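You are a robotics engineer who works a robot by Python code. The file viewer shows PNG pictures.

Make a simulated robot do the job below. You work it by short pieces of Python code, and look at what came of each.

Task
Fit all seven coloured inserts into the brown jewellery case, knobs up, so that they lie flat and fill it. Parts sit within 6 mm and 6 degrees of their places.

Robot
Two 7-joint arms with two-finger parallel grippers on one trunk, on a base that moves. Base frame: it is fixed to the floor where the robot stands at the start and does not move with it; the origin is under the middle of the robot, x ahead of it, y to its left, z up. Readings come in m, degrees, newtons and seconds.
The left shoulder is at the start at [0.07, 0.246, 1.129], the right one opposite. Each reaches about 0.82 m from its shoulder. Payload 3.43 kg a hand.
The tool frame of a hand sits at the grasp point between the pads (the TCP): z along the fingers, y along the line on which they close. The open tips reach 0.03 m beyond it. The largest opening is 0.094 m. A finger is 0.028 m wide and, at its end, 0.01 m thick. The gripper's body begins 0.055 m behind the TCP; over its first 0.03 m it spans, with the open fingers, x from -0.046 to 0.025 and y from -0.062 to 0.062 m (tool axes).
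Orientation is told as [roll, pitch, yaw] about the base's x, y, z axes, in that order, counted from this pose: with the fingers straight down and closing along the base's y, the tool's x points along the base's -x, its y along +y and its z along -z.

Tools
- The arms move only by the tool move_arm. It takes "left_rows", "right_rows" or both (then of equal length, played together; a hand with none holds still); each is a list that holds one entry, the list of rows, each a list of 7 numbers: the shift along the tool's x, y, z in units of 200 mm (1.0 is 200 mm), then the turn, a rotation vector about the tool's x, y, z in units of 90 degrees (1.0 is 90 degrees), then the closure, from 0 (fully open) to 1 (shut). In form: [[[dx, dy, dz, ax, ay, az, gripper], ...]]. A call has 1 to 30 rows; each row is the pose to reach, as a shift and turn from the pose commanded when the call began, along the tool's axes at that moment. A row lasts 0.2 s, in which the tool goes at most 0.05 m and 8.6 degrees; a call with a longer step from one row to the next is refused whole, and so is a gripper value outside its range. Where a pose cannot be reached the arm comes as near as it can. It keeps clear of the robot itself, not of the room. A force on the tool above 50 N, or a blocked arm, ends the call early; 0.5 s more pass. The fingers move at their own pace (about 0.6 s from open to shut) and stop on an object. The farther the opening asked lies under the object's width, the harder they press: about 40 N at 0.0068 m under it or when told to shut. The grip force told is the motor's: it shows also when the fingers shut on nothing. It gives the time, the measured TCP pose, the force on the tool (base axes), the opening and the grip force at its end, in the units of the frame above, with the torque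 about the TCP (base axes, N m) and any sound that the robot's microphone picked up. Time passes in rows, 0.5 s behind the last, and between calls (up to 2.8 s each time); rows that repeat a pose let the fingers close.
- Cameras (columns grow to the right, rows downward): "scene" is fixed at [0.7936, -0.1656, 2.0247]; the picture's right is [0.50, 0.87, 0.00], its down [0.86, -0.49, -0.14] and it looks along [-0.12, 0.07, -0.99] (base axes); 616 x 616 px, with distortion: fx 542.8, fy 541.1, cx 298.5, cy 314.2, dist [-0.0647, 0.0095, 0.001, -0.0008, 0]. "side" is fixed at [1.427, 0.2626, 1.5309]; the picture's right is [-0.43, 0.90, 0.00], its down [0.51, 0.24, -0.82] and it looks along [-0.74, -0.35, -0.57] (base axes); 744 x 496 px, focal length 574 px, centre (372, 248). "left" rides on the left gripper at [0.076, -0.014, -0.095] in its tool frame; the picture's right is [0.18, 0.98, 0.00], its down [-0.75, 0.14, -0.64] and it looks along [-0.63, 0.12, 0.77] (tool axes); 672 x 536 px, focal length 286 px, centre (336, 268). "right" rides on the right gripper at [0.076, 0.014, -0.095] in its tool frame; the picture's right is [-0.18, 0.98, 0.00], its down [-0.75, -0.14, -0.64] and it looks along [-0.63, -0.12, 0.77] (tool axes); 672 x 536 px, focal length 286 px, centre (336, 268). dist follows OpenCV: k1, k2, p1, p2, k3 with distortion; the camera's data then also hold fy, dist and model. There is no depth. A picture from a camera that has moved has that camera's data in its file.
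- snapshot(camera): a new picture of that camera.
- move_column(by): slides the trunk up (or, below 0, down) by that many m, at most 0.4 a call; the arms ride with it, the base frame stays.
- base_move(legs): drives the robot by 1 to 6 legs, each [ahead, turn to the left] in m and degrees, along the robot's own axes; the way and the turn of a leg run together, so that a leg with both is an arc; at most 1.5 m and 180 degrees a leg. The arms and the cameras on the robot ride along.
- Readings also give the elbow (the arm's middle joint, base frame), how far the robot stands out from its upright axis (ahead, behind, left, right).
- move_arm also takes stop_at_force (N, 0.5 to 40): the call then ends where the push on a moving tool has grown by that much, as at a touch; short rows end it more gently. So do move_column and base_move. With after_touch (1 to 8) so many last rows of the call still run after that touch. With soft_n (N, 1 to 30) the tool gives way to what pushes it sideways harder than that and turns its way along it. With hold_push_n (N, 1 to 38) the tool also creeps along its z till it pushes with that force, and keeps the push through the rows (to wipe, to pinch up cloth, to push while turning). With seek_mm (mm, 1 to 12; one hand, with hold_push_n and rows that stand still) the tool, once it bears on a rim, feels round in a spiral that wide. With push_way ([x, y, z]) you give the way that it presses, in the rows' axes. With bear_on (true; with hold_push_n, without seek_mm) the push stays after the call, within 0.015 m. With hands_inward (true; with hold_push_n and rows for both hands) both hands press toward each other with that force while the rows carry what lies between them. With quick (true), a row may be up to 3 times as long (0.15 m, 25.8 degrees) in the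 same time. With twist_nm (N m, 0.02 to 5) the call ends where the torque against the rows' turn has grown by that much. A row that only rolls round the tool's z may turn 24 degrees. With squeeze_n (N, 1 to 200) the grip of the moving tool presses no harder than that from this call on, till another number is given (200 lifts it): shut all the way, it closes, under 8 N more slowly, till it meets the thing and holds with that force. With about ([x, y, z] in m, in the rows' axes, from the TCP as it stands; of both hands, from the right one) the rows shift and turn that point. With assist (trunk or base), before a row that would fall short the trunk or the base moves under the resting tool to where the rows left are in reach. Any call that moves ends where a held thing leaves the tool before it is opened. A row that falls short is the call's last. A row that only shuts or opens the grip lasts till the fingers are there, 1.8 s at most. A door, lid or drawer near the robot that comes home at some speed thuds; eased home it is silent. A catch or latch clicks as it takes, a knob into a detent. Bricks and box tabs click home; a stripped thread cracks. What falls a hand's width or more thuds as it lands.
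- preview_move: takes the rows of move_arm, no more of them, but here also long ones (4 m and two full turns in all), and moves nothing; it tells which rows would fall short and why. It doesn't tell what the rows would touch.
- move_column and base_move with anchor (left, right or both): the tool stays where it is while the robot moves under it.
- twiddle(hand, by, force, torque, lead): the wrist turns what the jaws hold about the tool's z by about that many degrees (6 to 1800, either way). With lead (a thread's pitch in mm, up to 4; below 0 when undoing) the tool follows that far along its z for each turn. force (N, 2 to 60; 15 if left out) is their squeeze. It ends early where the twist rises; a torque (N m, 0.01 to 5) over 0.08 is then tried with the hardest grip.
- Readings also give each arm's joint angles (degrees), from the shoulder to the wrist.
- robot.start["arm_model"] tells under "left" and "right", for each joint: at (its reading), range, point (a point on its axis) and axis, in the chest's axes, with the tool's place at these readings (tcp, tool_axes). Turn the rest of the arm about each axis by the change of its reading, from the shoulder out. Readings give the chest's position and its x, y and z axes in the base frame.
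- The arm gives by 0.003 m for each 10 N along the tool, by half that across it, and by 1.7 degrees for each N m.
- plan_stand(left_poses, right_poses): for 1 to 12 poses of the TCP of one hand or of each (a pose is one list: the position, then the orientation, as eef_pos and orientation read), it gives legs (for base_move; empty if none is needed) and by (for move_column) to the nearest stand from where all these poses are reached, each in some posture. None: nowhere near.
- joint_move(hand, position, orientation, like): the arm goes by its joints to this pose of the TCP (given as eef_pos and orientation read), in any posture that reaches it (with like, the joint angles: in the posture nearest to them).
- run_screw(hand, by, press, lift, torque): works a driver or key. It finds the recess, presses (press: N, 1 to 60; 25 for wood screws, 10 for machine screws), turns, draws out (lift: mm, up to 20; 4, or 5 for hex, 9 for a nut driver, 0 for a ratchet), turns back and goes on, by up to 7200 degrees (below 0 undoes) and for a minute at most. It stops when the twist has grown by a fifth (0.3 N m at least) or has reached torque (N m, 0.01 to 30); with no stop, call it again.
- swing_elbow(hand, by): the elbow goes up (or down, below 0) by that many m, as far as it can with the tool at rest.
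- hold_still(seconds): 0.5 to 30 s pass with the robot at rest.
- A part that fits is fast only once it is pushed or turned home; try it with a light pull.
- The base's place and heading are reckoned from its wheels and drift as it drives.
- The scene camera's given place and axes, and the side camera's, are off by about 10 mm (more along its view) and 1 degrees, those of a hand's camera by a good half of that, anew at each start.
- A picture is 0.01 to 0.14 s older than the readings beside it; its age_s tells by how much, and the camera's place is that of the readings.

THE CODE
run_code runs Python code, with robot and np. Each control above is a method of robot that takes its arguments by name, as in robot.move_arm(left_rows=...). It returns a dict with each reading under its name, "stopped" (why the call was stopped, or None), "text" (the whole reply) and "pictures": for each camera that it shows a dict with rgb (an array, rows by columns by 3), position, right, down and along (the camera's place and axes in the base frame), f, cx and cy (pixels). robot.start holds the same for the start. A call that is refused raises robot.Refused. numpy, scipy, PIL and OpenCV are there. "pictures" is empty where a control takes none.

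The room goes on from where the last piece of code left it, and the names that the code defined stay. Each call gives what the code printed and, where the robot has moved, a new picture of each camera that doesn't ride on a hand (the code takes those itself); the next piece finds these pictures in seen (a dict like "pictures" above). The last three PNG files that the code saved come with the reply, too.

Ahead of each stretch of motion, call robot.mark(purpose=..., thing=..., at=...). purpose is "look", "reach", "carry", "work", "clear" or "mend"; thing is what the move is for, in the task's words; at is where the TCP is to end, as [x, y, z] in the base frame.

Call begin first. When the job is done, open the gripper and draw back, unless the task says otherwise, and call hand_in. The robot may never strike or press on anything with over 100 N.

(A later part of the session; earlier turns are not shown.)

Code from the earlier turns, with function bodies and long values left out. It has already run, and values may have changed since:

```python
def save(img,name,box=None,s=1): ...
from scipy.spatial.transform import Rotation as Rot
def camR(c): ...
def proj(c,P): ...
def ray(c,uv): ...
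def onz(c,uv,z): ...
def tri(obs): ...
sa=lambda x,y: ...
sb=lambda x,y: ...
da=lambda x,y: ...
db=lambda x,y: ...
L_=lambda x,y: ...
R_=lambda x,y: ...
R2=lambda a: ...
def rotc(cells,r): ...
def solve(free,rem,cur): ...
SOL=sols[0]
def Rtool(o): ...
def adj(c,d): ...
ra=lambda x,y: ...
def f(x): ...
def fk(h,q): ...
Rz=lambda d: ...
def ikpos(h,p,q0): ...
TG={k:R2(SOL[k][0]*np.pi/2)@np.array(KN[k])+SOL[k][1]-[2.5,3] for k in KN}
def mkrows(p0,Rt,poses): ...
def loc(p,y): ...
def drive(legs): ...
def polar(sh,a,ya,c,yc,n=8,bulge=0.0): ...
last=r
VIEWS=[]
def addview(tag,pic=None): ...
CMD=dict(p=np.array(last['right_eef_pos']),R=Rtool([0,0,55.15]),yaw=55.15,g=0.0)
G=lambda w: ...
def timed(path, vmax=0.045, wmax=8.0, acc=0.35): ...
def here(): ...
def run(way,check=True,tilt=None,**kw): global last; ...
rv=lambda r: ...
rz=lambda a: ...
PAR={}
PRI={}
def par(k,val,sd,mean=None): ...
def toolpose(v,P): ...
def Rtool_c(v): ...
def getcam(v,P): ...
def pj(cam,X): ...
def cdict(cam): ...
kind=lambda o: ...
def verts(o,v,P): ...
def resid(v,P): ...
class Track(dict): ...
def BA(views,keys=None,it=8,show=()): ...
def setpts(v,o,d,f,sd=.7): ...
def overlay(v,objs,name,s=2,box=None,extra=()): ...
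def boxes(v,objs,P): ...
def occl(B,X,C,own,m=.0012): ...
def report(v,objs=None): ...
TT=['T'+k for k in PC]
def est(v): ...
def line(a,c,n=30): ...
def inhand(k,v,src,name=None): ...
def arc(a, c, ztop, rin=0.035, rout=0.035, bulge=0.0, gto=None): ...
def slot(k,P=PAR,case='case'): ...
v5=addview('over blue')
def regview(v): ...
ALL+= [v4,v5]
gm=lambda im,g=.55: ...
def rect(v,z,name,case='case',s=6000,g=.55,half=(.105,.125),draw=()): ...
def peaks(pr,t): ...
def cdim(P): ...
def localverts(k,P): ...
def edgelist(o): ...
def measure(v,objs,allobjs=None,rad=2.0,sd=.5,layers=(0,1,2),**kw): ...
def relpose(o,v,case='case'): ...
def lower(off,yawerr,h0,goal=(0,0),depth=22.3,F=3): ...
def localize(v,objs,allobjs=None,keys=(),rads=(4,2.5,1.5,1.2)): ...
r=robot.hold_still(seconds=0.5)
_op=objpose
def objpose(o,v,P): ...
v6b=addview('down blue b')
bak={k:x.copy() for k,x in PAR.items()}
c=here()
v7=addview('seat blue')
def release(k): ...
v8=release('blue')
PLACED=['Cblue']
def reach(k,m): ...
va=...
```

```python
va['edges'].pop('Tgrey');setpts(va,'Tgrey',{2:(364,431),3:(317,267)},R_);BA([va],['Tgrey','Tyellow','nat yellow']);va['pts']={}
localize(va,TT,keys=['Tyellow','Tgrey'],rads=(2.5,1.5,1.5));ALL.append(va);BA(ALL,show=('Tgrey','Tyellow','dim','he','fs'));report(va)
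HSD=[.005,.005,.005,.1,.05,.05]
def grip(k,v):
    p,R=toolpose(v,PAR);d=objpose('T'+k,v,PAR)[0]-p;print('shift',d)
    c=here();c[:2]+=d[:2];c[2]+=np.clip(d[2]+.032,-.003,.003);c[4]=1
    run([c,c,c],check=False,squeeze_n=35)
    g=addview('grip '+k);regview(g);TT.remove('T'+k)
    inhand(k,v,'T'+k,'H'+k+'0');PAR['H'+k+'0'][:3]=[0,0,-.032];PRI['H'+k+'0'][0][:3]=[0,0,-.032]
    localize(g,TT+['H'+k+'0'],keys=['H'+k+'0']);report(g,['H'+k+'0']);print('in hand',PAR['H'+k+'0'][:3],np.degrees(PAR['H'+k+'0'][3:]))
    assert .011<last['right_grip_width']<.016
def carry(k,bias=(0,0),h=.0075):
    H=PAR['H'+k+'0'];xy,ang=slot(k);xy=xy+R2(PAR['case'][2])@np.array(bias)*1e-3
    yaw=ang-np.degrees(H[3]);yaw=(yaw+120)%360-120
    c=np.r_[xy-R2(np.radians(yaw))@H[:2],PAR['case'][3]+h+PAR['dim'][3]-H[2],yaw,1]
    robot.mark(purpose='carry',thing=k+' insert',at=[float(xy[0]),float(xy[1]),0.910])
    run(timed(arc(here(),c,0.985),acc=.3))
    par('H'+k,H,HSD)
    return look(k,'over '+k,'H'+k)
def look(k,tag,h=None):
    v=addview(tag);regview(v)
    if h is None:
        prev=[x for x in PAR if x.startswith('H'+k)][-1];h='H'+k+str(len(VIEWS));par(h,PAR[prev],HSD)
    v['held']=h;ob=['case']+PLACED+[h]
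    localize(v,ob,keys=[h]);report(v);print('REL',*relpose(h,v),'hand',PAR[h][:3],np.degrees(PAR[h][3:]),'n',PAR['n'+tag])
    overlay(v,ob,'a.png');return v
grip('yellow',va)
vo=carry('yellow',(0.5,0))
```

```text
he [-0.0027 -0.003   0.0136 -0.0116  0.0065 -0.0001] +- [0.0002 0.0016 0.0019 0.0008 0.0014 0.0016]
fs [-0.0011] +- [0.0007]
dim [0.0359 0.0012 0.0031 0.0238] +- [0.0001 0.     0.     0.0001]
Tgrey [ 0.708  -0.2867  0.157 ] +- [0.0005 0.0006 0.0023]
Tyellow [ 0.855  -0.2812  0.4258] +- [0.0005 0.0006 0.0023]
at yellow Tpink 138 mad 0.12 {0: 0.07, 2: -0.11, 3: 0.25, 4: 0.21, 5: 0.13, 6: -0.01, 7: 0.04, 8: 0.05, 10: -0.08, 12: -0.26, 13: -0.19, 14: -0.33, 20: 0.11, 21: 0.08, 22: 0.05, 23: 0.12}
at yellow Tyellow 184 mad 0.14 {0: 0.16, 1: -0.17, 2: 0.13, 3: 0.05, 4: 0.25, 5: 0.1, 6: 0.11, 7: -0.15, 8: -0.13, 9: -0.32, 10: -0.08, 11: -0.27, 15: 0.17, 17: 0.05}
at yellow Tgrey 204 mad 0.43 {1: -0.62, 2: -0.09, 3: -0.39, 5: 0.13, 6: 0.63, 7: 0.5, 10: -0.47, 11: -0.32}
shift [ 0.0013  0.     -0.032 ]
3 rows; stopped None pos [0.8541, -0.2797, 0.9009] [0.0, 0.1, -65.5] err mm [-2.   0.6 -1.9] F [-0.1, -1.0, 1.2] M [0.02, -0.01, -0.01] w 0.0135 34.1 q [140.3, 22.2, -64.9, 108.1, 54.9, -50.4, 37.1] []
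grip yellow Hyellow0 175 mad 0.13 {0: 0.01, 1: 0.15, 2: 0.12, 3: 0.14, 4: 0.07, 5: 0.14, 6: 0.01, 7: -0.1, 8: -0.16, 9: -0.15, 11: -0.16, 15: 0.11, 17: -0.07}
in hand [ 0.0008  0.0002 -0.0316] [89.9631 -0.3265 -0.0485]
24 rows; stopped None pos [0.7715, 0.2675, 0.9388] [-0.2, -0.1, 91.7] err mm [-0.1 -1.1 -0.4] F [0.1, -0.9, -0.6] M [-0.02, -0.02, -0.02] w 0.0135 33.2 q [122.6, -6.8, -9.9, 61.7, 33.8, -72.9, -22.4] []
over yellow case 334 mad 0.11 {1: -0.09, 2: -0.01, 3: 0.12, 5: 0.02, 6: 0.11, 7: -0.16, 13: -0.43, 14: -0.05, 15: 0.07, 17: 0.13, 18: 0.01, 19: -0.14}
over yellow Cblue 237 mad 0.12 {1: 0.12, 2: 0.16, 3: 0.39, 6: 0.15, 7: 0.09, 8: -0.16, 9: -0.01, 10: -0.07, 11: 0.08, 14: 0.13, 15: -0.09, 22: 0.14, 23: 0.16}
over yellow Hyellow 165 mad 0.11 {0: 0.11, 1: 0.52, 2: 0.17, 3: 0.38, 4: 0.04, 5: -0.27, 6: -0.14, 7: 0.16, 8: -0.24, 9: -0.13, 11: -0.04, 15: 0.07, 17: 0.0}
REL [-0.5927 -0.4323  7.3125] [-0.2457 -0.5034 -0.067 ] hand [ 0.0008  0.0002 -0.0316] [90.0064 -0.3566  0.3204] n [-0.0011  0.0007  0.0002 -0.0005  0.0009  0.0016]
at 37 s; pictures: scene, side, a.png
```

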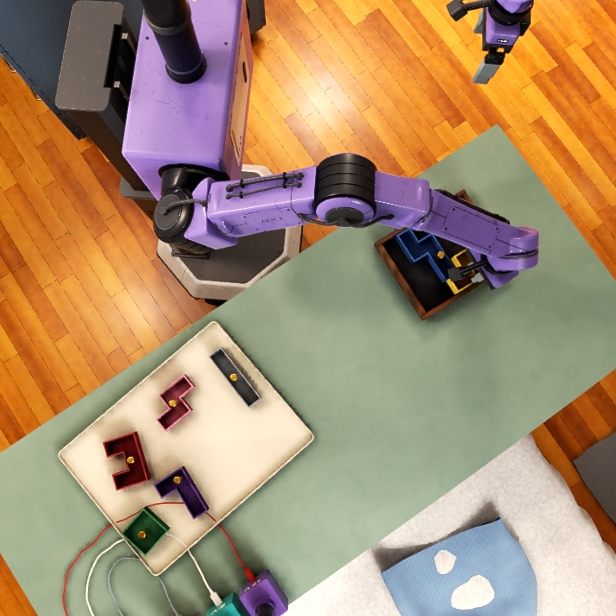

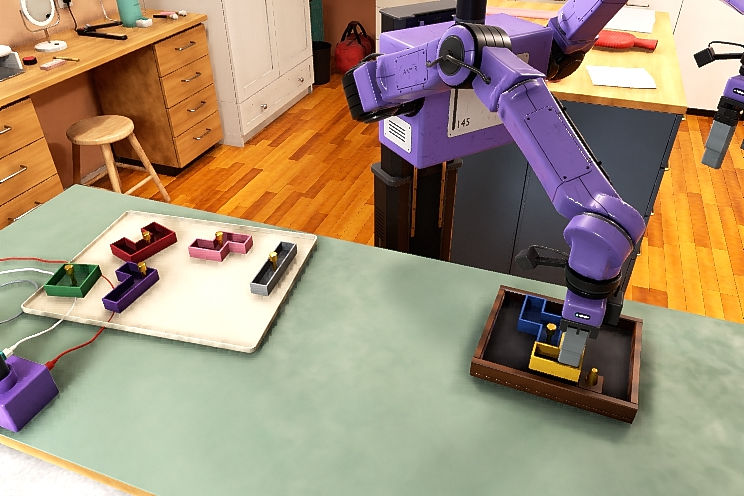

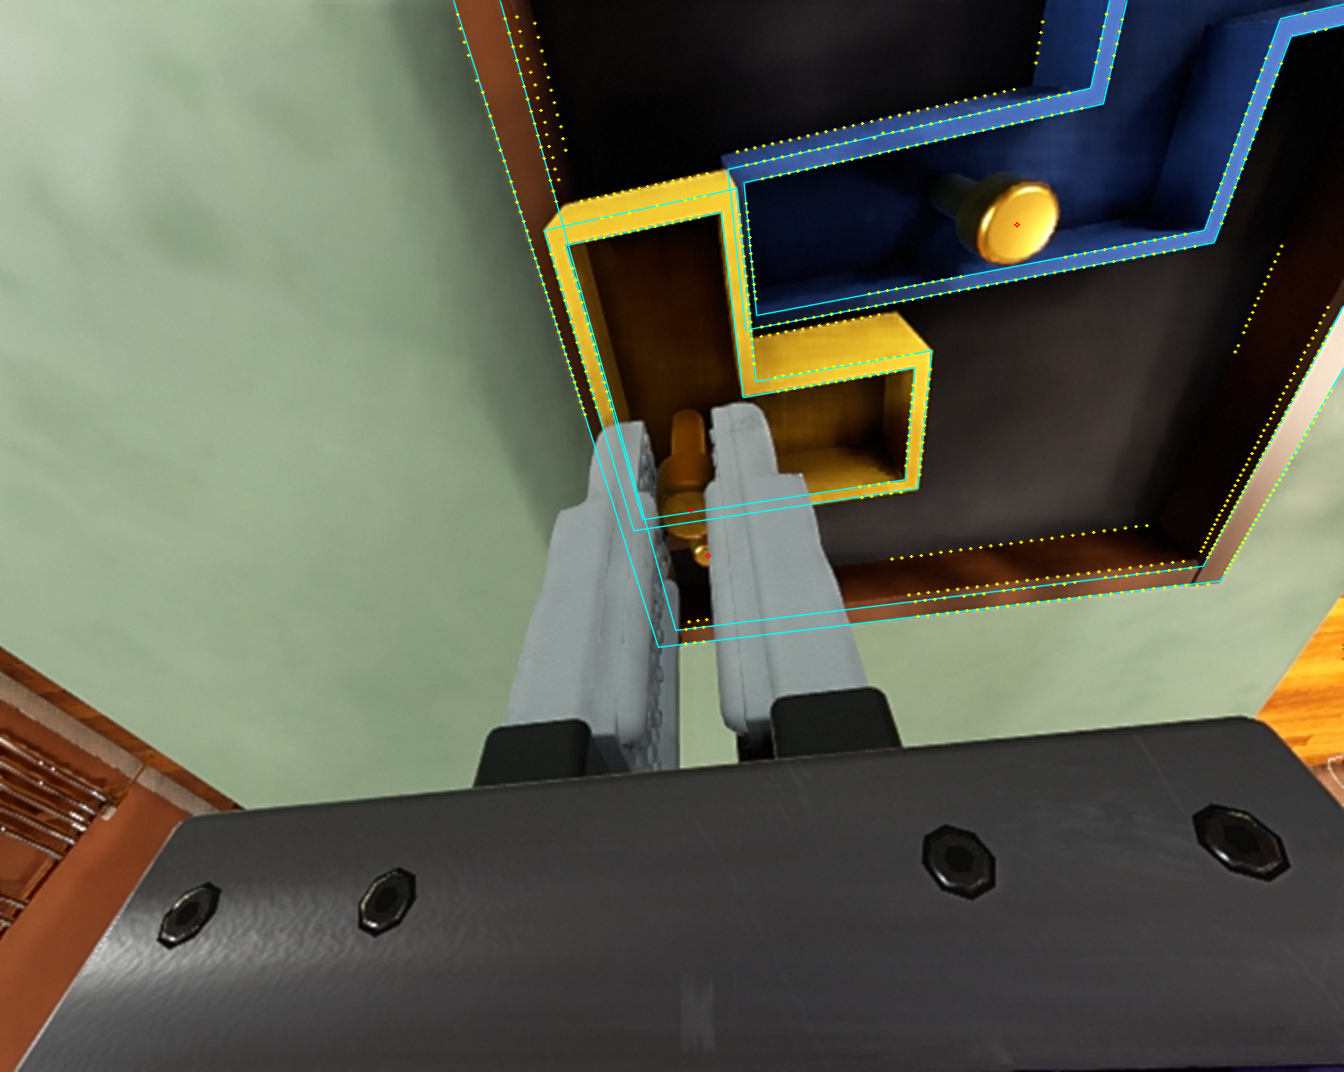

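```python
def lower(v,goal=(0,0),entry=None,depth=22.3,F=4):
    off,rr=relpose(v['held'],v);h0=off[2];c=here();c[3]-=rr[2];way=[]
    entry=np.array(goal if entry is None else entry,float);goal=np.array(goal,float)
    for h in [h for h in [5.5,3.8,2.4,1.0,-.5,-2,-4.5,-9,-13.5,-17.5,-depth+2.2,-depth+1,-depth] if h<h0-.3]:
        u=np.clip((1.0-h)/3,0,1);g=entry*(1-u)+goal*u
        way.append(c+np.r_[R2(PAR['case'][2])@(g-off[:2])*1e-3,(h-h0)*1e-3,0,0])
    return run(way,stop_at_force=F)
ALL.append(vo);BA(ALL,show=('dim','cm','Cblue','case'));print(relpose('Hyellow',vo))
lower(vo,(0.1,0.1),(0.4,0.4))
vd=look('yellow','down yellow')
```

```text
dim [0.0359 0.0011 0.0031 0.0238] +- [0.0001 0.     0.     0.0001]
case [0.7    0.2491 0.0313 0.8763] +- [0.0005 0.0007 0.002  0.0023]
cm [0.0018 0.0086 0.0336 0.0232 0.0015 0.002  0.0218] +- [0.0001 0.     0.001  0.0014 0.     0.0001 0.0001]
Cblue [0.0001 0.0002 0.0015] +- [0.     0.     0.0004]
(array([-0.5751, -0.4264,  7.2833]), array([-0.2257, -0.4451, -0.0675]))
13 rows; stopped None pos [0.7724, 0.2687, 0.9102] [-0.2, -0.1, 91.7] err mm [ 0.2 -0.5  0.6] F [1.6, 0.9, 1.3] M [0.0, 0.03, -0.01] w 0.0135 33.0 q [119.2, -6.5, -9.9, 60.8, 32.9, -69.9, -23.4] []
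down yellow case 281 mad 0.11 {1: -0.17, 2: -0.02, 3: 0.01, 5: 0.08, 6: 0.19, 7: -0.13, 13: -0.06, 14: -0.08, 15: 0.09, 17: 0.18, 18: -0.01, 19: -0.07}
down yellow Cblue 226 mad 0.09 {0: 0.07, 1: 0.13, 6: 0.1, 7: -0.02, 8: -0.24, 9: -0.02, 14: 0.16, 15: -0.03, 22: 0.14, 23: 0.12}
down yellow Hyellow13 160 mad 0.14 {0: 0.13, 1: 0.38, 2: 0.18, 3: 0.33, 4: 0.03, 5: 0.08, 6: -0.17, 7: 0.02, 8: -0.26, 9: -0.19, 11: -0.23, 17: 0.03}
REL [  0.6616   0.2299 -21.1395] [ 0.0538 -0.7631 -0.1783] hand [ 0.0008  0.0002 -0.0313] [89.9249 -0.6262  0.0044] n [-0.0004  0.      0.     -0.0008  0.0011 -0.0002]
at 40 s; pictures: scene, side, a.png
```

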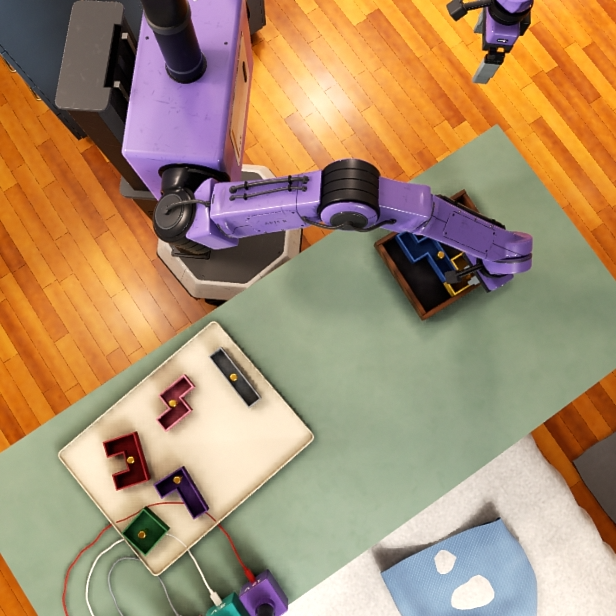

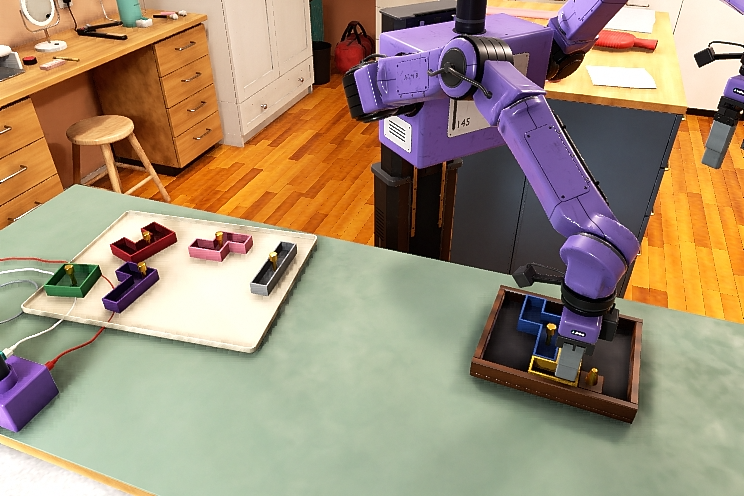

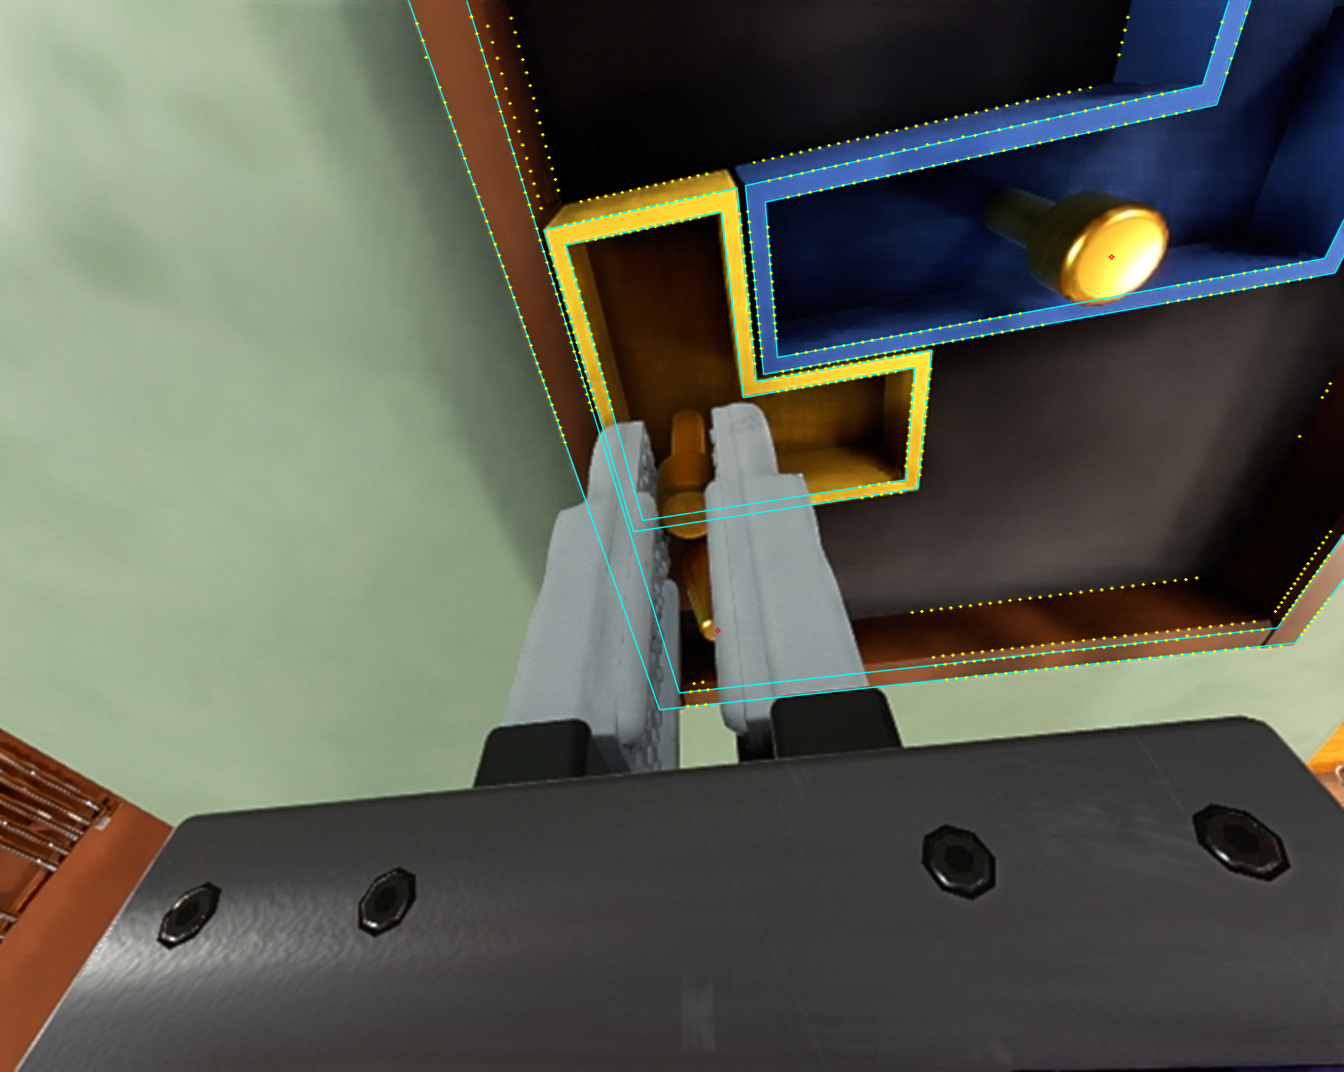

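```python
def letgo(k,vd):
    off,rr=relpose(vd['held'],vd);assert off[2]<-20.3
    v=release(k);par('C'+k,[off[0]*1e-3,off[1]*1e-3,np.radians(rr[2])],[.003,.003,.03]);PLACED.append('C'+k)
    localize(v,['case']+PLACED,keys=['C'+k],rads=(3,2,1.5,1.2));report(v)
    for o in PLACED: print(o,(PAR[o][:2]*1e3).round(2),np.degrees(PAR[o][2]).round(2))
    return v
vr=letgo('yellow',vd)
va=reach('red',-1)
```

```text
2 rows; stopped None pos [0.7725, 0.2687, 0.91] [-0.2, -0.1, 91.7] err mm [ 0.3 -0.5  0.4] F [0.0, 0.0, -0.9] M [-0.02, -0.01, 0.0] w 0.0284 0.0 q [119.2, -6.5, -9.9, 60.7, 32.9, -69.9, -23.4] []
rel yellow case 286 mad 0.10 {1: -0.15, 2: -0.0, 3: 0.04, 5: 0.05, 6: 0.13, 7: -0.06, 13: 0.11, 14: -0.12, 15: 0.12, 17: 0.11, 18: -0.01, 19: -0.47}
rel yellow Cblue 226 mad 0.07 {0: 0.03, 1: -0.01, 6: 0.16, 7: -0.03, 8: -0.25, 9: -0.0, 14: 0.21, 15: -0.05, 22: 0.13, 23: 0.06}
rel yellow Cyellow 148 mad 0.19 {0: 0.32, 1: -0.09, 2: 0.1, 3: 0.22, 4: 0.29, 5: -0.02, 6: -0.04, 8: -0.28, 9: -0.14, 11: -0.29, 17: 0.18}
Cblue [0.1  0.18] 0.08
Cyellow [ 0.43 -0.03] -0.1
Traceback (most recent call last):
  File "code28", line 9, in <module>
    va=reach('red',-1)
  File "code25", line 14, in reach
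    run(timed(arc(here(),c,0.965,.025,.025),acc=.3))
    ~~~^^^^^^^^^^^^^^^^^^^^^^^^^^^^^^^^^^^^^^^^^^^^^
  File "code13", line 29, in run
    if 'every row is in reach' not in t: raise RuntimeError(t)
                                         ^^^^^^^^^^^^^^^^^^^^^
RuntimeError: right hand would fall short: row 26, 27, 28, 29 (row 26: joint 1, 7 at its end (1 is at the shoulder); short by 0.016 m and 135.0 degrees; another posture of the arm reaches the last pose; with assist the robot looks for a place from which the rows are in reach)
at 41 s; pictures: scene, side
```

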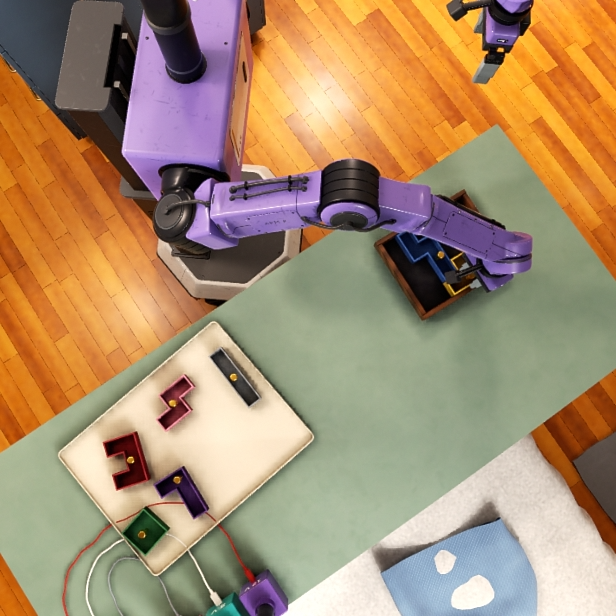

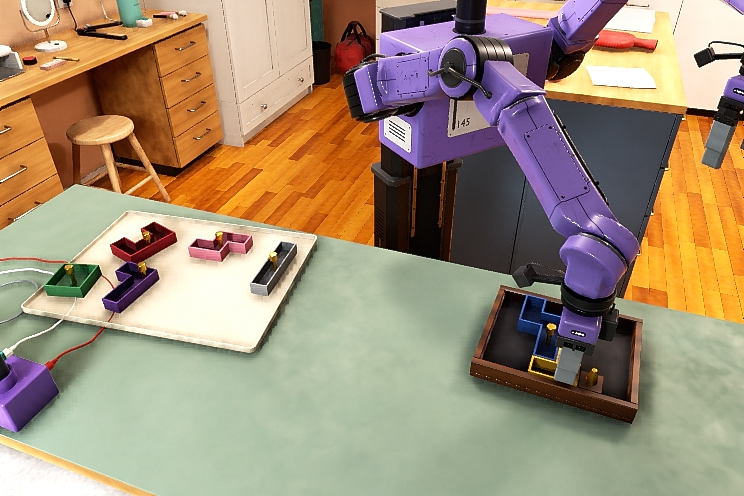

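```python
va=reach('red',0)
```

```text
26 rows; stopped None pos [0.75, -0.5575, 0.9015] [0.3, 0.1, -11.7] err mm [-2.1  0.5 -1.6] F [0.8, 0.6, 0.2] M [0.0, 0.04, -0.01] w 0.0284 0.0 q [153.0, 51.1, -104.8, 93.8, 67.1, -63.3, -52.7] []
at red Tred 197 mad 0.09 {0: 0.06, 1: -0.16, 2: -0.04, 6: 0.04, 7: -0.03, 8: 0.0, 9: 0.15, 10: 0.09, 11: 0.04, 14: 0.17, 16: -0.0}
knob in tool [-0.002 -0.     0.033] [ 0.0001  0.0001  0.0017  0.0003 -0.0013 -0.0015] [ 0.7521 -0.5576 -0.2052]
at 47 s; pictures: scene, side, a.png
```

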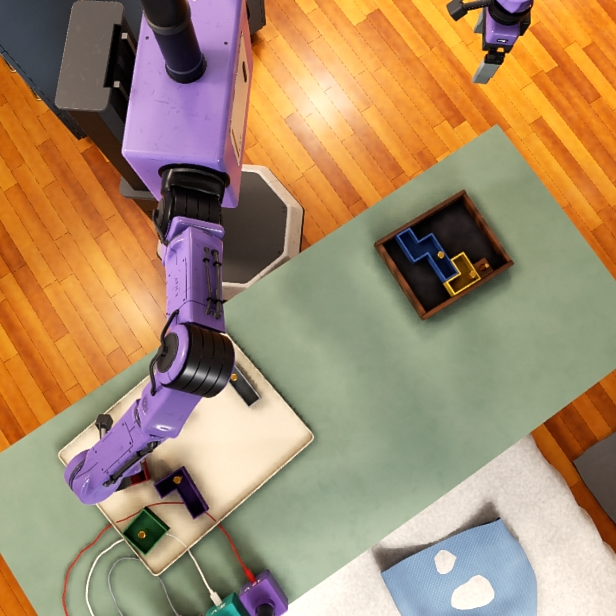

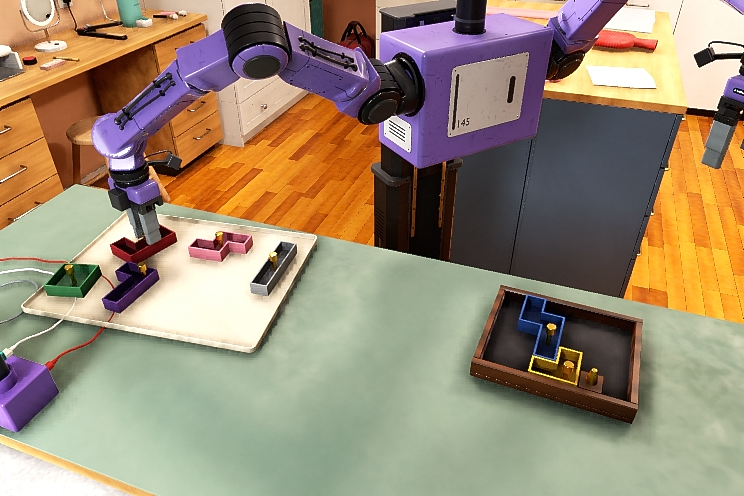

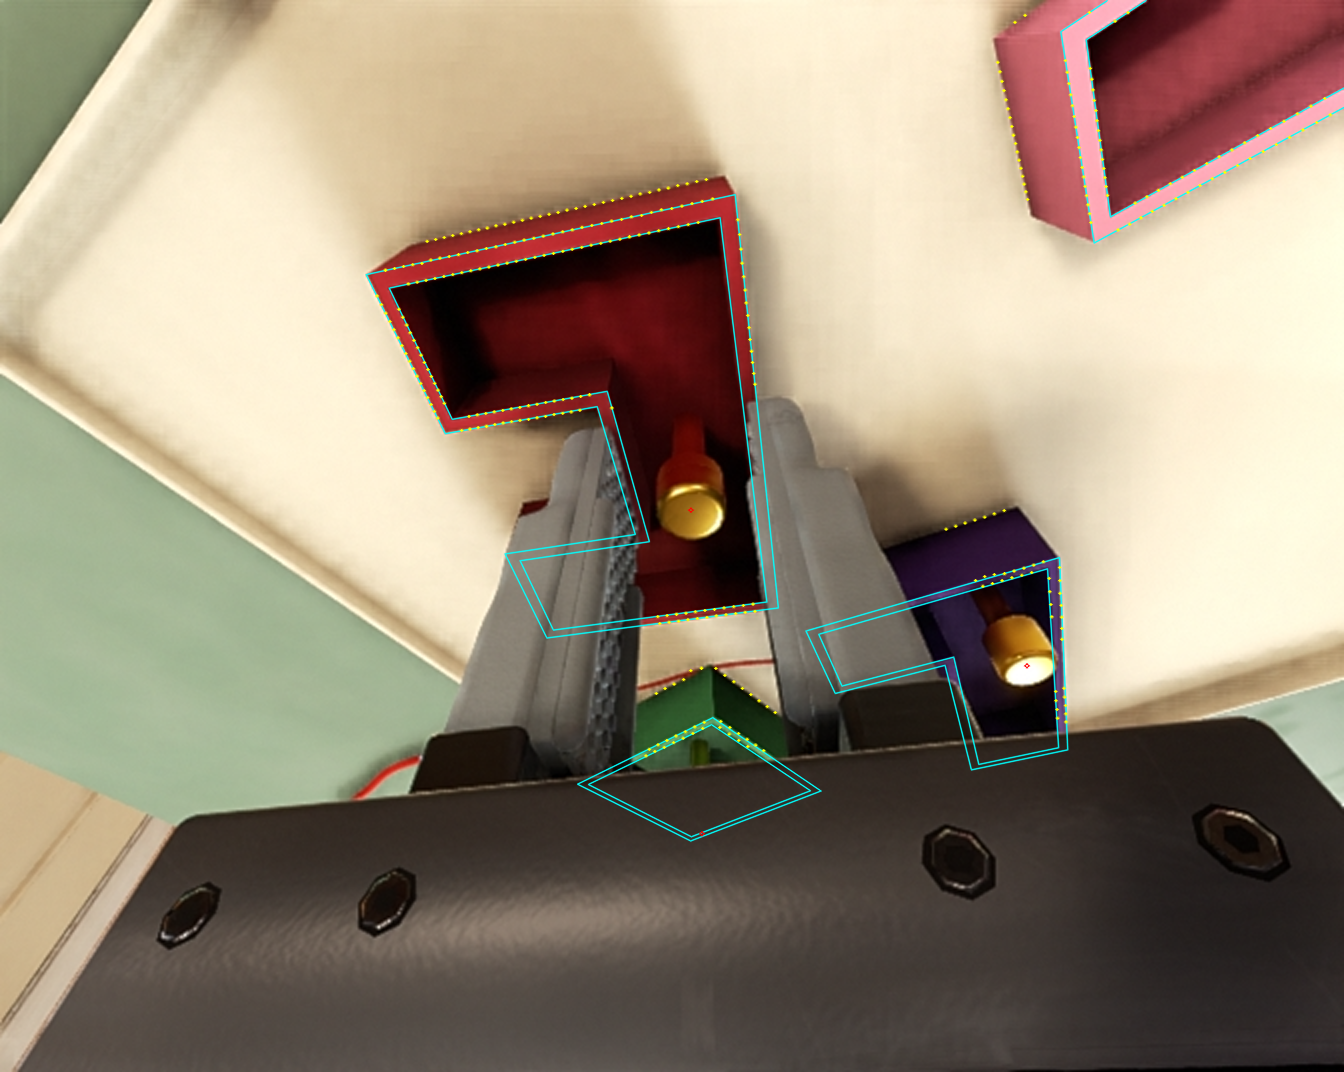

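```python
ALL.append(va);BA(ALL,show=('Tgreen','Tpurple','dim','he','fs'))
grip('red',va)
vo=carry('red',(-0.3,0.7))
```

```text
he [-0.0027 -0.0028  0.0135 -0.0119  0.0069 -0.0008] +- [0.0002 0.0014 0.0017 0.0007 0.0012 0.0014]
fs [-0.0008] +- [0.0006]
dim [0.0359 0.0011 0.0031 0.0238] +- [0.0001 0.     0.     0.0001]
Tpurple [ 0.8359 -0.4926  0.0389] +- [0.0004 0.0005 0.0021]
Tgreen [ 0.8978 -0.6097  0.3316] +- [0.0006 0.0007 0.0059]
shift [ 0.002  -0.0003 -0.033 ]
3 rows; stopped None pos [0.7526, -0.5581, 0.9031] [0.1, 0.2, -11.7] err mm [-1.5  0.2  1. ] F [-0.7, 0.3, 0.6] M [0.03, 0.07, 0.01] w 0.0137 32.1 q [152.7, 51.3, -104.4, 93.5, 66.7, -63.3, -52.2] []
grip red Hred0 181 mad 0.07 {0: 0.04, 1: -0.09, 2: -0.02, 6: -0.18, 7: -0.0, 8: -0.02, 9: 0.13, 10: 0.09, 11: 0.03, 14: -0.02, 16: -0.01}
in hand [ 0.0013  0.0001 -0.0323] [-0.0796  0.2151 -0.2116]
28 rows; stopped None pos [0.6614, 0.3035, 0.9408] [0.3, 0.0, 91.7] err mm [-0.8  2.3  0.9] F [0.7, 0.4, -1.0] M [0.02, -0.05, -0.02] w 0.0137 33.2 q [128.5, -11.2, 4.8, 70.0, 22.6, -67.9, -8.5] []
over red case 274 mad 0.08 {1: -0.02, 2: -0.03, 3: -0.01, 5: 0.38, 6: 0.01, 7: -0.02, 13: -0.19, 14: -0.11, 15: -0.11, 17: -0.07, 18: 0.14, 19: 0.12}
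over red Cblue 168 mad 0.07 {0: 0.13, 1: -0.0, 2: 0.14, 7: 0.05, 8: -0.13, 9: -0.02, 15: -0.04}
over red Cyellow 171 mad 0.18 {0: 0.0, 1: 0.28, 3: 0.25, 4: 0.23, 5: 0.16, 6: -0.07, 7: -0.06, 9: -0.17, 10: -0.31, 11: -0.2}
over red Hred 176 mad 0.09 {0: 0.17, 1: 0.01, 2: 0.16, 6: -0.14, 7: 0.0, 8: -0.09, 9: -0.09, 10: -0.05, 11: 0.25, 14: -0.01, 15: -0.34, 16: 0.0}
REL [-0.4985  1.8329  7.6541] [ 0.0233  0.3135 -0.0151] hand [ 0.0012  0.0002 -0.0322] [-0.1149 -0.058  -0.0324] n [ 0.0009 -0.001  -0.0009 -0.0002  0.0012  0.0032]
at 54 s; pictures: scene, side, a.png
```

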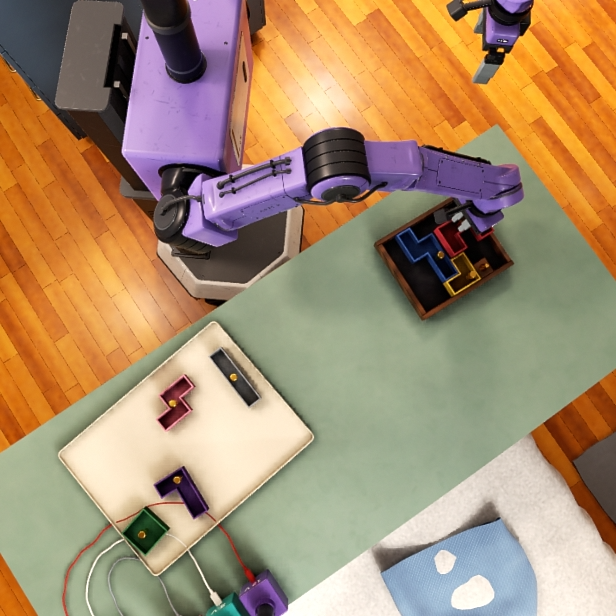

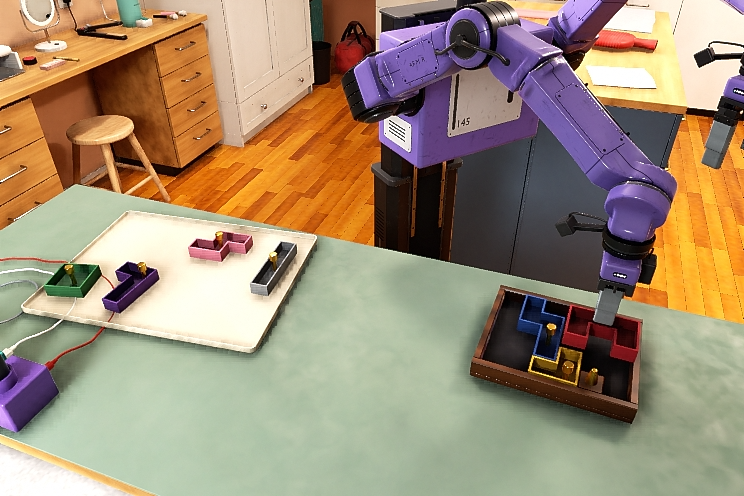

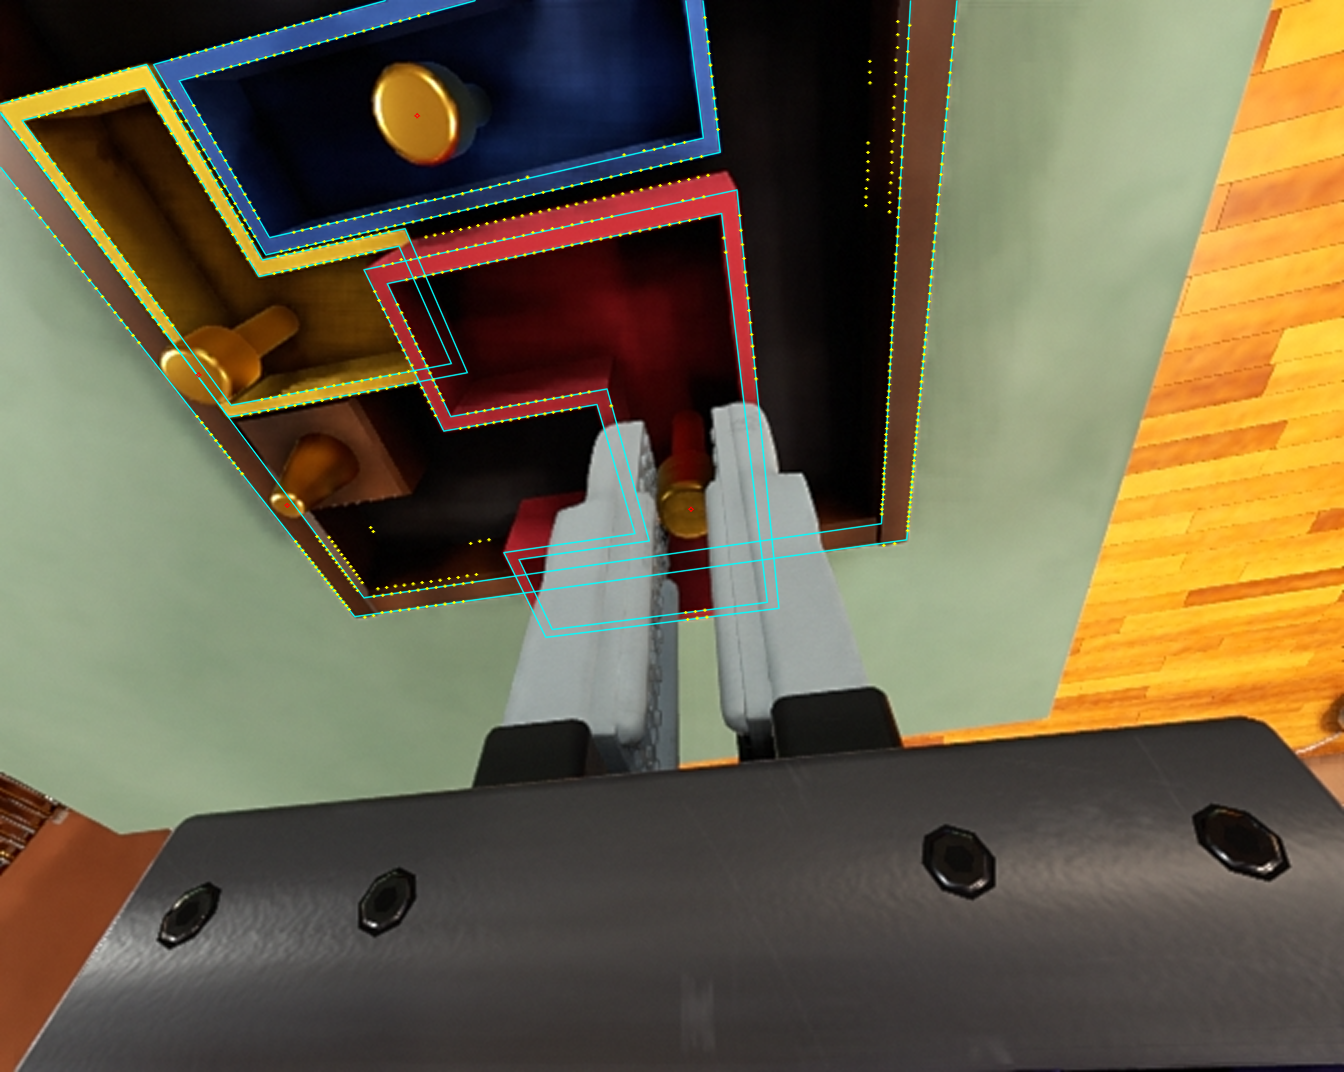

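```python
vo=look('red','over red b')
ALL+=[vr,vo];BA(ALL,show=('dim','cm','Cblue','Cyellow','case'));print(relpose(vo['held'],vo))
lower(vo,(0.0,0.1),(-0.3,0.4))
vd=look('red','down red')
```

```text
over red b case 277 mad 0.07 {1: -0.03, 2: -0.02, 3: -0.0, 5: 0.38, 6: 0.02, 7: -0.01, 13: -0.19, 14: -0.05, 15: -0.08, 17: 0.01, 18: 0.18, 19: 0.12}
over red b Cblue 168 mad 0.07 {0: 0.12, 1: 0.0, 2: 0.13, 7: 0.04, 8: -0.12, 9: -0.03, 15: -0.04}
over red b Cyellow 171 mad 0.18 {0: 0.0, 1: 0.28, 3: 0.25, 4: 0.23, 5: 0.17, 6: -0.08, 7: -0.07, 9: -0.17, 10: -0.3, 11: -0.2}
over red b Hred18 176 mad 0.09 {0: 0.16, 1: 0.01, 2: 0.15, 6: -0.13, 7: 0.0, 8: -0.08, 9: -0.09, 10: -0.05, 11: 0.24, 14: -0.01, 15: -0.32, 16: 0.0}
REL [-0.5007  1.8293  7.6604] [ 0.016   0.332  -0.0043] hand [ 0.0012  0.0002 -0.0322] [-0.1049 -0.0395 -0.0247] n [ 0.0009 -0.001  -0.0009 -0.0002  0.0012  0.0032]
dim [0.0359 0.0011 0.0031 0.0238] +- [0.0001 0.     0.     0.0001]
case [0.7    0.2494 0.0306 0.8765] +- [0.0004 0.0005 0.0018 0.002 ]
cm [0.0018 0.0086 0.0336 0.0232 0.0015 0.002  0.0218] +- [0.     0.     0.001  0.0014 0.     0.     0.0001]
Cblue [0.0001 0.0002 0.0018] +- [0.     0.     0.0003]
Cyellow [ 0.0004  0.     -0.0019] +- [0.     0.     0.0008]
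(array([-0.5483,  1.8757,  7.5212]), array([ 0.0382,  0.2689, -0.0061]))
13 rows; stopped None pos [0.6638, 0.2991, 0.911] [0.2, 0.1, 91.7] err mm [ 1.  -0.4  0.9] F [0.2, 0.1, 0.5] M [-0.06, -0.09, 0.01] w 0.0137 32.6 q [125.6, -11.4, 4.2, 70.5, 21.4, -63.9, -10.0] []
down red case 285 mad 0.10 {1: -0.11, 2: -0.01, 3: -0.09, 5: 0.34, 6: 0.02, 7: 0.06, 13: -0.23, 14: 0.06, 15: -0.01, 17: -0.06, 18: -0.14, 19: 0.26}
down red Cblue 56 mad 0.08 {0: 0.06, 2: 0.03, 7: 1.11, 8: -0.11, 10: -0.0, 15: -0.4}
down red Cyellow 152 mad 0.17 {0: 0.19, 1: 0.23, 3: 0.25, 4: 0.29, 5: 0.21, 6: -0.04, 7: -0.04, 8: -0.16, 9: -0.06, 10: -0.15, 11: -0.02}
down red Hred19 136 mad 0.17 {0: 0.17, 1: 0.04, 2: -0.06, 6: 0.15, 7: 0.01, 8: -0.69, 10: -0.2, 11: -0.73, 14: -0.04}
REL [  0.4739  -1.8526 -20.5696] [-0.8889  0.0792 -0.1262] hand [ 0.0007  0.     -0.031 ] [-0.2116 -0.1506  0.7788] n [-0.0007  0.0006 -0.0003 -0.0002  0.0006  0.0024]
at 57 s; pictures: scene, side, a.png
```

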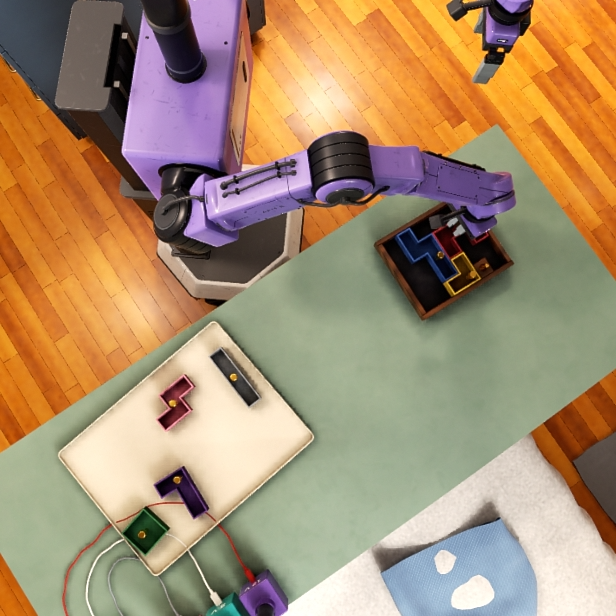

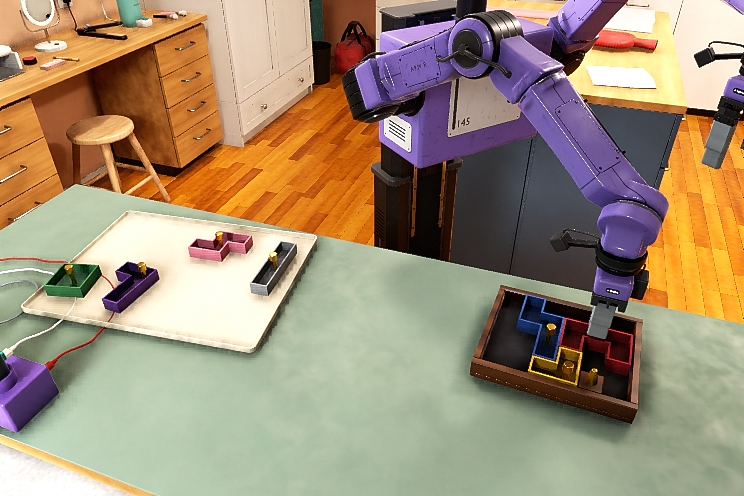

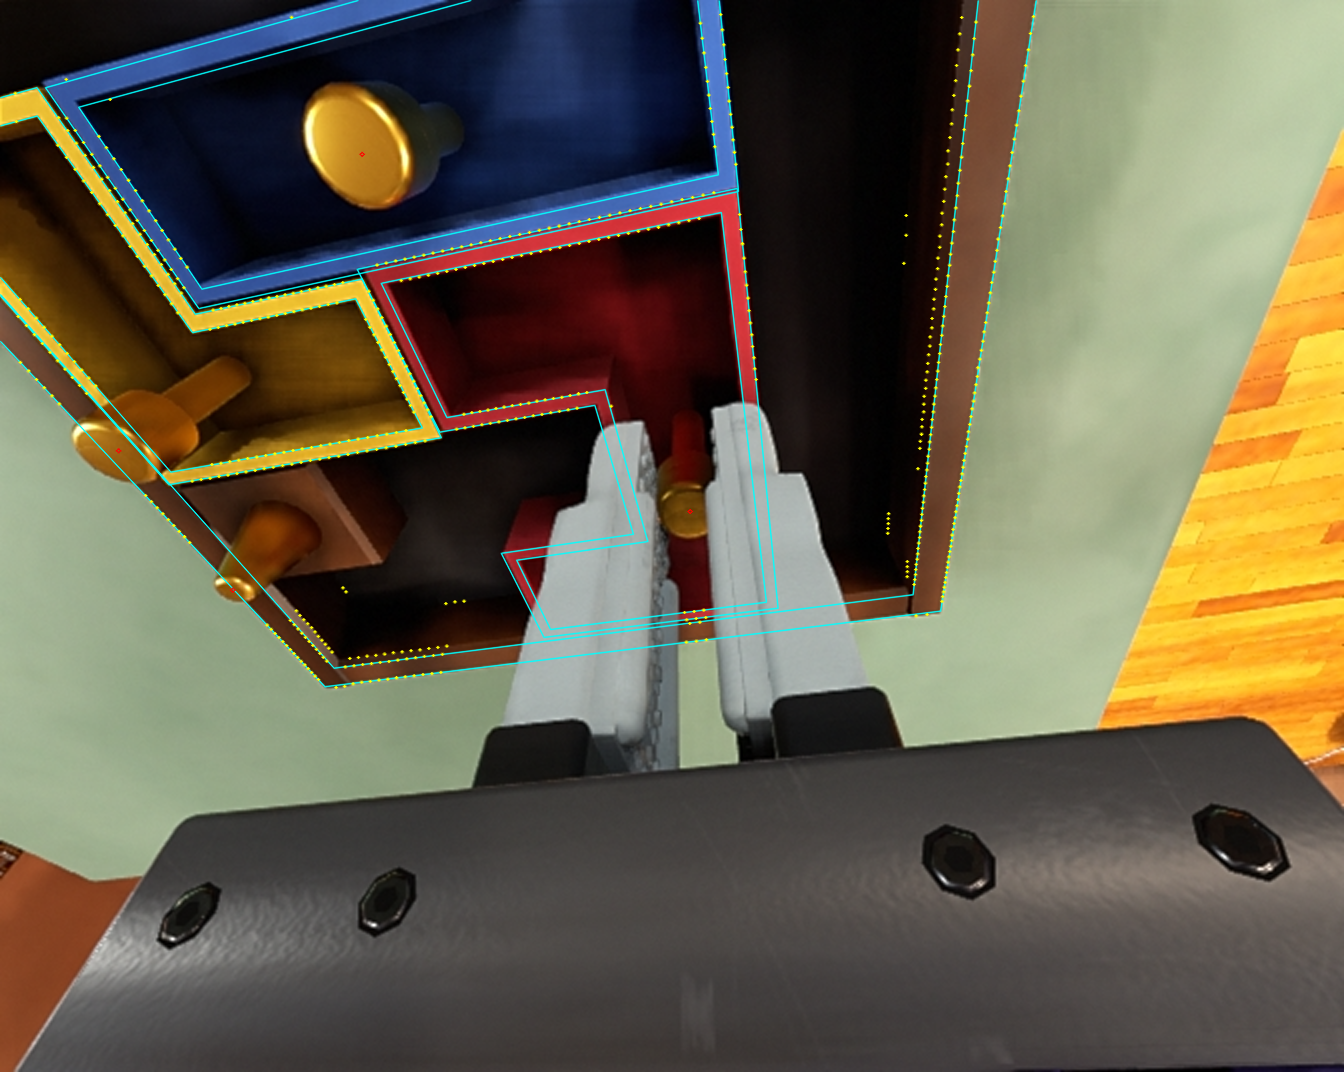

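```python
def relook(v,h0,free=(),rads=(5,3,2,1.5,1.2)):
    h=v['held'];par(h,PAR[h0],[.0002,.0002,.0003,.003,.002,.002]);ob=['case']+PLACED+[h]
    v['edges']={}
    for rad in rads:
        measure(v,[o for o in ob if o!=h],ob,rad=rad,sd=.5*max(1,rad/2),layers=range(5) if rad<2 else ((1,) if rad>2.5 else (0,1)),thr=4 if rad<2 else 6)
        if rad>2.5: measure(v,['case'],ob,rad=rad,sd=1,layers=(0,1))
        measure(v,[h],ob,rad=1.5)
        BA([v],['n'+v['tag'],h]+list(free),it=6)
    report(v);print('REL',*relpose(h,v),'hand',PAR[h][:3],np.degrees(PAR[h][3:]),'true-cmd',((toolpose(v,PAR)[0]-v['cp'])*1e3).round(2))
    for o in PLACED: print(o,(PAR[o][:2]*1e3).round(2),np.degrees(PAR[o][2]).round(2))
    overlay(v,ob,'a.png')
relook(vd,vo['held'],PLACED)
for v in VIEWS:
    if 'n'+v['tag'] in PAR and v.get('edges'):
        p,R=toolpose(v,PAR);print(v['tag'],((p-v['cp'])*1e3).round(1),Rot.from_matrix(R@v['cR'].T).as_rotvec(degrees=True).round(2),v['chest'])
_=rect(vd,0.002,'b.png')
```

```text
down red case 287 mad 0.09 {1: -0.08, 2: -0.03, 3: -0.06, 5: 0.39, 6: -0.02, 7: 0.04, 13: -0.19, 14: 0.02, 15: -0.02, 17: -0.02, 18: -0.17, 19: 0.24}
down red Cblue 190 mad 0.09 {0: 0.09, 1: -0.23, 2: 0.07, 7: -0.07, 8: -0.07, 9: 0.11, 10: 0.03, 15: 0.06}
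down red Cyellow 169 mad 0.19 {0: 0.15, 1: 0.24, 2: 0.18, 3: 0.25, 4: 0.26, 5: 0.19, 6: -0.07, 7: -0.04, 8: -0.24, 9: -0.06, 10: -0.18, 11: -0.03}
down red Hred19 149 mad 0.06 {0: -0.05, 1: 0.01, 2: 0.06, 6: 0.03, 7: 0.03, 8: 0.06, 9: 0.0, 10: -0.11, 11: 0.26, 14: -0.13}
REL [  0.3632  -1.3261 -21.6535] [-0.0722  0.2262 -0.0503] hand [ 0.0012  0.0002 -0.0322] [-0.1336 -0.0544 -0.0239] true-cmd [0.34 0.17 0.76]
Cblue [ 0.1  -0.49] -0.04
Cyellow [ 0.46 -0.03] -0.11
stand [-0.  -0.2 -0.7] [-0.04  0.02  0.06] [ 0.2072 -0.1162  1.1284]
hover blue [-1.5 -0.7 -0.8] [0.21 0.08 0.07] [ 0.2073 -0.1163  1.1285]
at blue [-0.7 -0.6 -1.2] [ 0.06  0.02 -0.18] [ 0.2074 -0.1162  1.1285]
grip blue [-1.  -0.6 -0.5] [-0.01 -0.06 -0.13] [ 0.2072 -0.1162  1.1285]
over blue [-0.7 -0.4 -1.5] [-0.1  -0.02  0.04] [ 0.2068 -0.1148  1.1299]
down blue [-1.3 -0.9 -0. ] [-0.16 -0.08  0.18] [ 0.2063 -0.1147  1.1299]
down blue b [-1.2 -0.9 -0.1] [-0.14 -0.03  0.19] [ 0.2063 -0.1147  1.1299]
seat blue [-0.2 -0.3  0.2] [-0.09  0.03  0.  ] [ 0.2065 -0.1176  1.1309]
rel blue [ 0.  -0.2  0. ] [-0.08 -0.   -0.07] [ 0.2065 -0.1176  1.1309]
at yellow [-1.  -0.8 -1. ] [0.19 0.12 0.05] [ 0.2065 -0.1178  1.1312]
grip yellow [-1.  -0.2 -0.1] [ 0.28 -0.   -0.25] [ 0.2066 -0.1177  1.1312]
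over yellow [-0.8 -0.4 -0.1] [ 0.1  -0.17 -0.17] [ 0.2067 -0.1176  1.1304]
down yellow [-0.2 -0.5  0.6] [ 0.06 -0.13 -0.28] [ 0.2064 -0.1176  1.1305]
rel yellow [-0.3 -0.5  0.4] [ 0.06 -0.12 -0.3 ] [ 0.2065 -0.1176  1.1304]
at red [-2.1  0.4 -0.1] [0.35 0.01 0.06] [ 0.2064 -0.1177  1.1308]
grip red [-2.4  0.3  0.8] [0.12 0.25 0.07] [ 0.2063 -0.1174  1.1308]
over red [ 0.1  1.3 -0. ] [-0.02  0.37  0.02] [ 0.2072 -0.1157  1.1314]
over red b [-0.   1.6  0.1] [-0.01  0.32 -0.01] [ 0.2072 -0.1157  1.1314]
down red [0.3 0.2 0.8] [-0.1   0.28 -0.03] [ 0.2071 -0.1157  1.1314]
at 57 s; pictures: a.png, b.png
```

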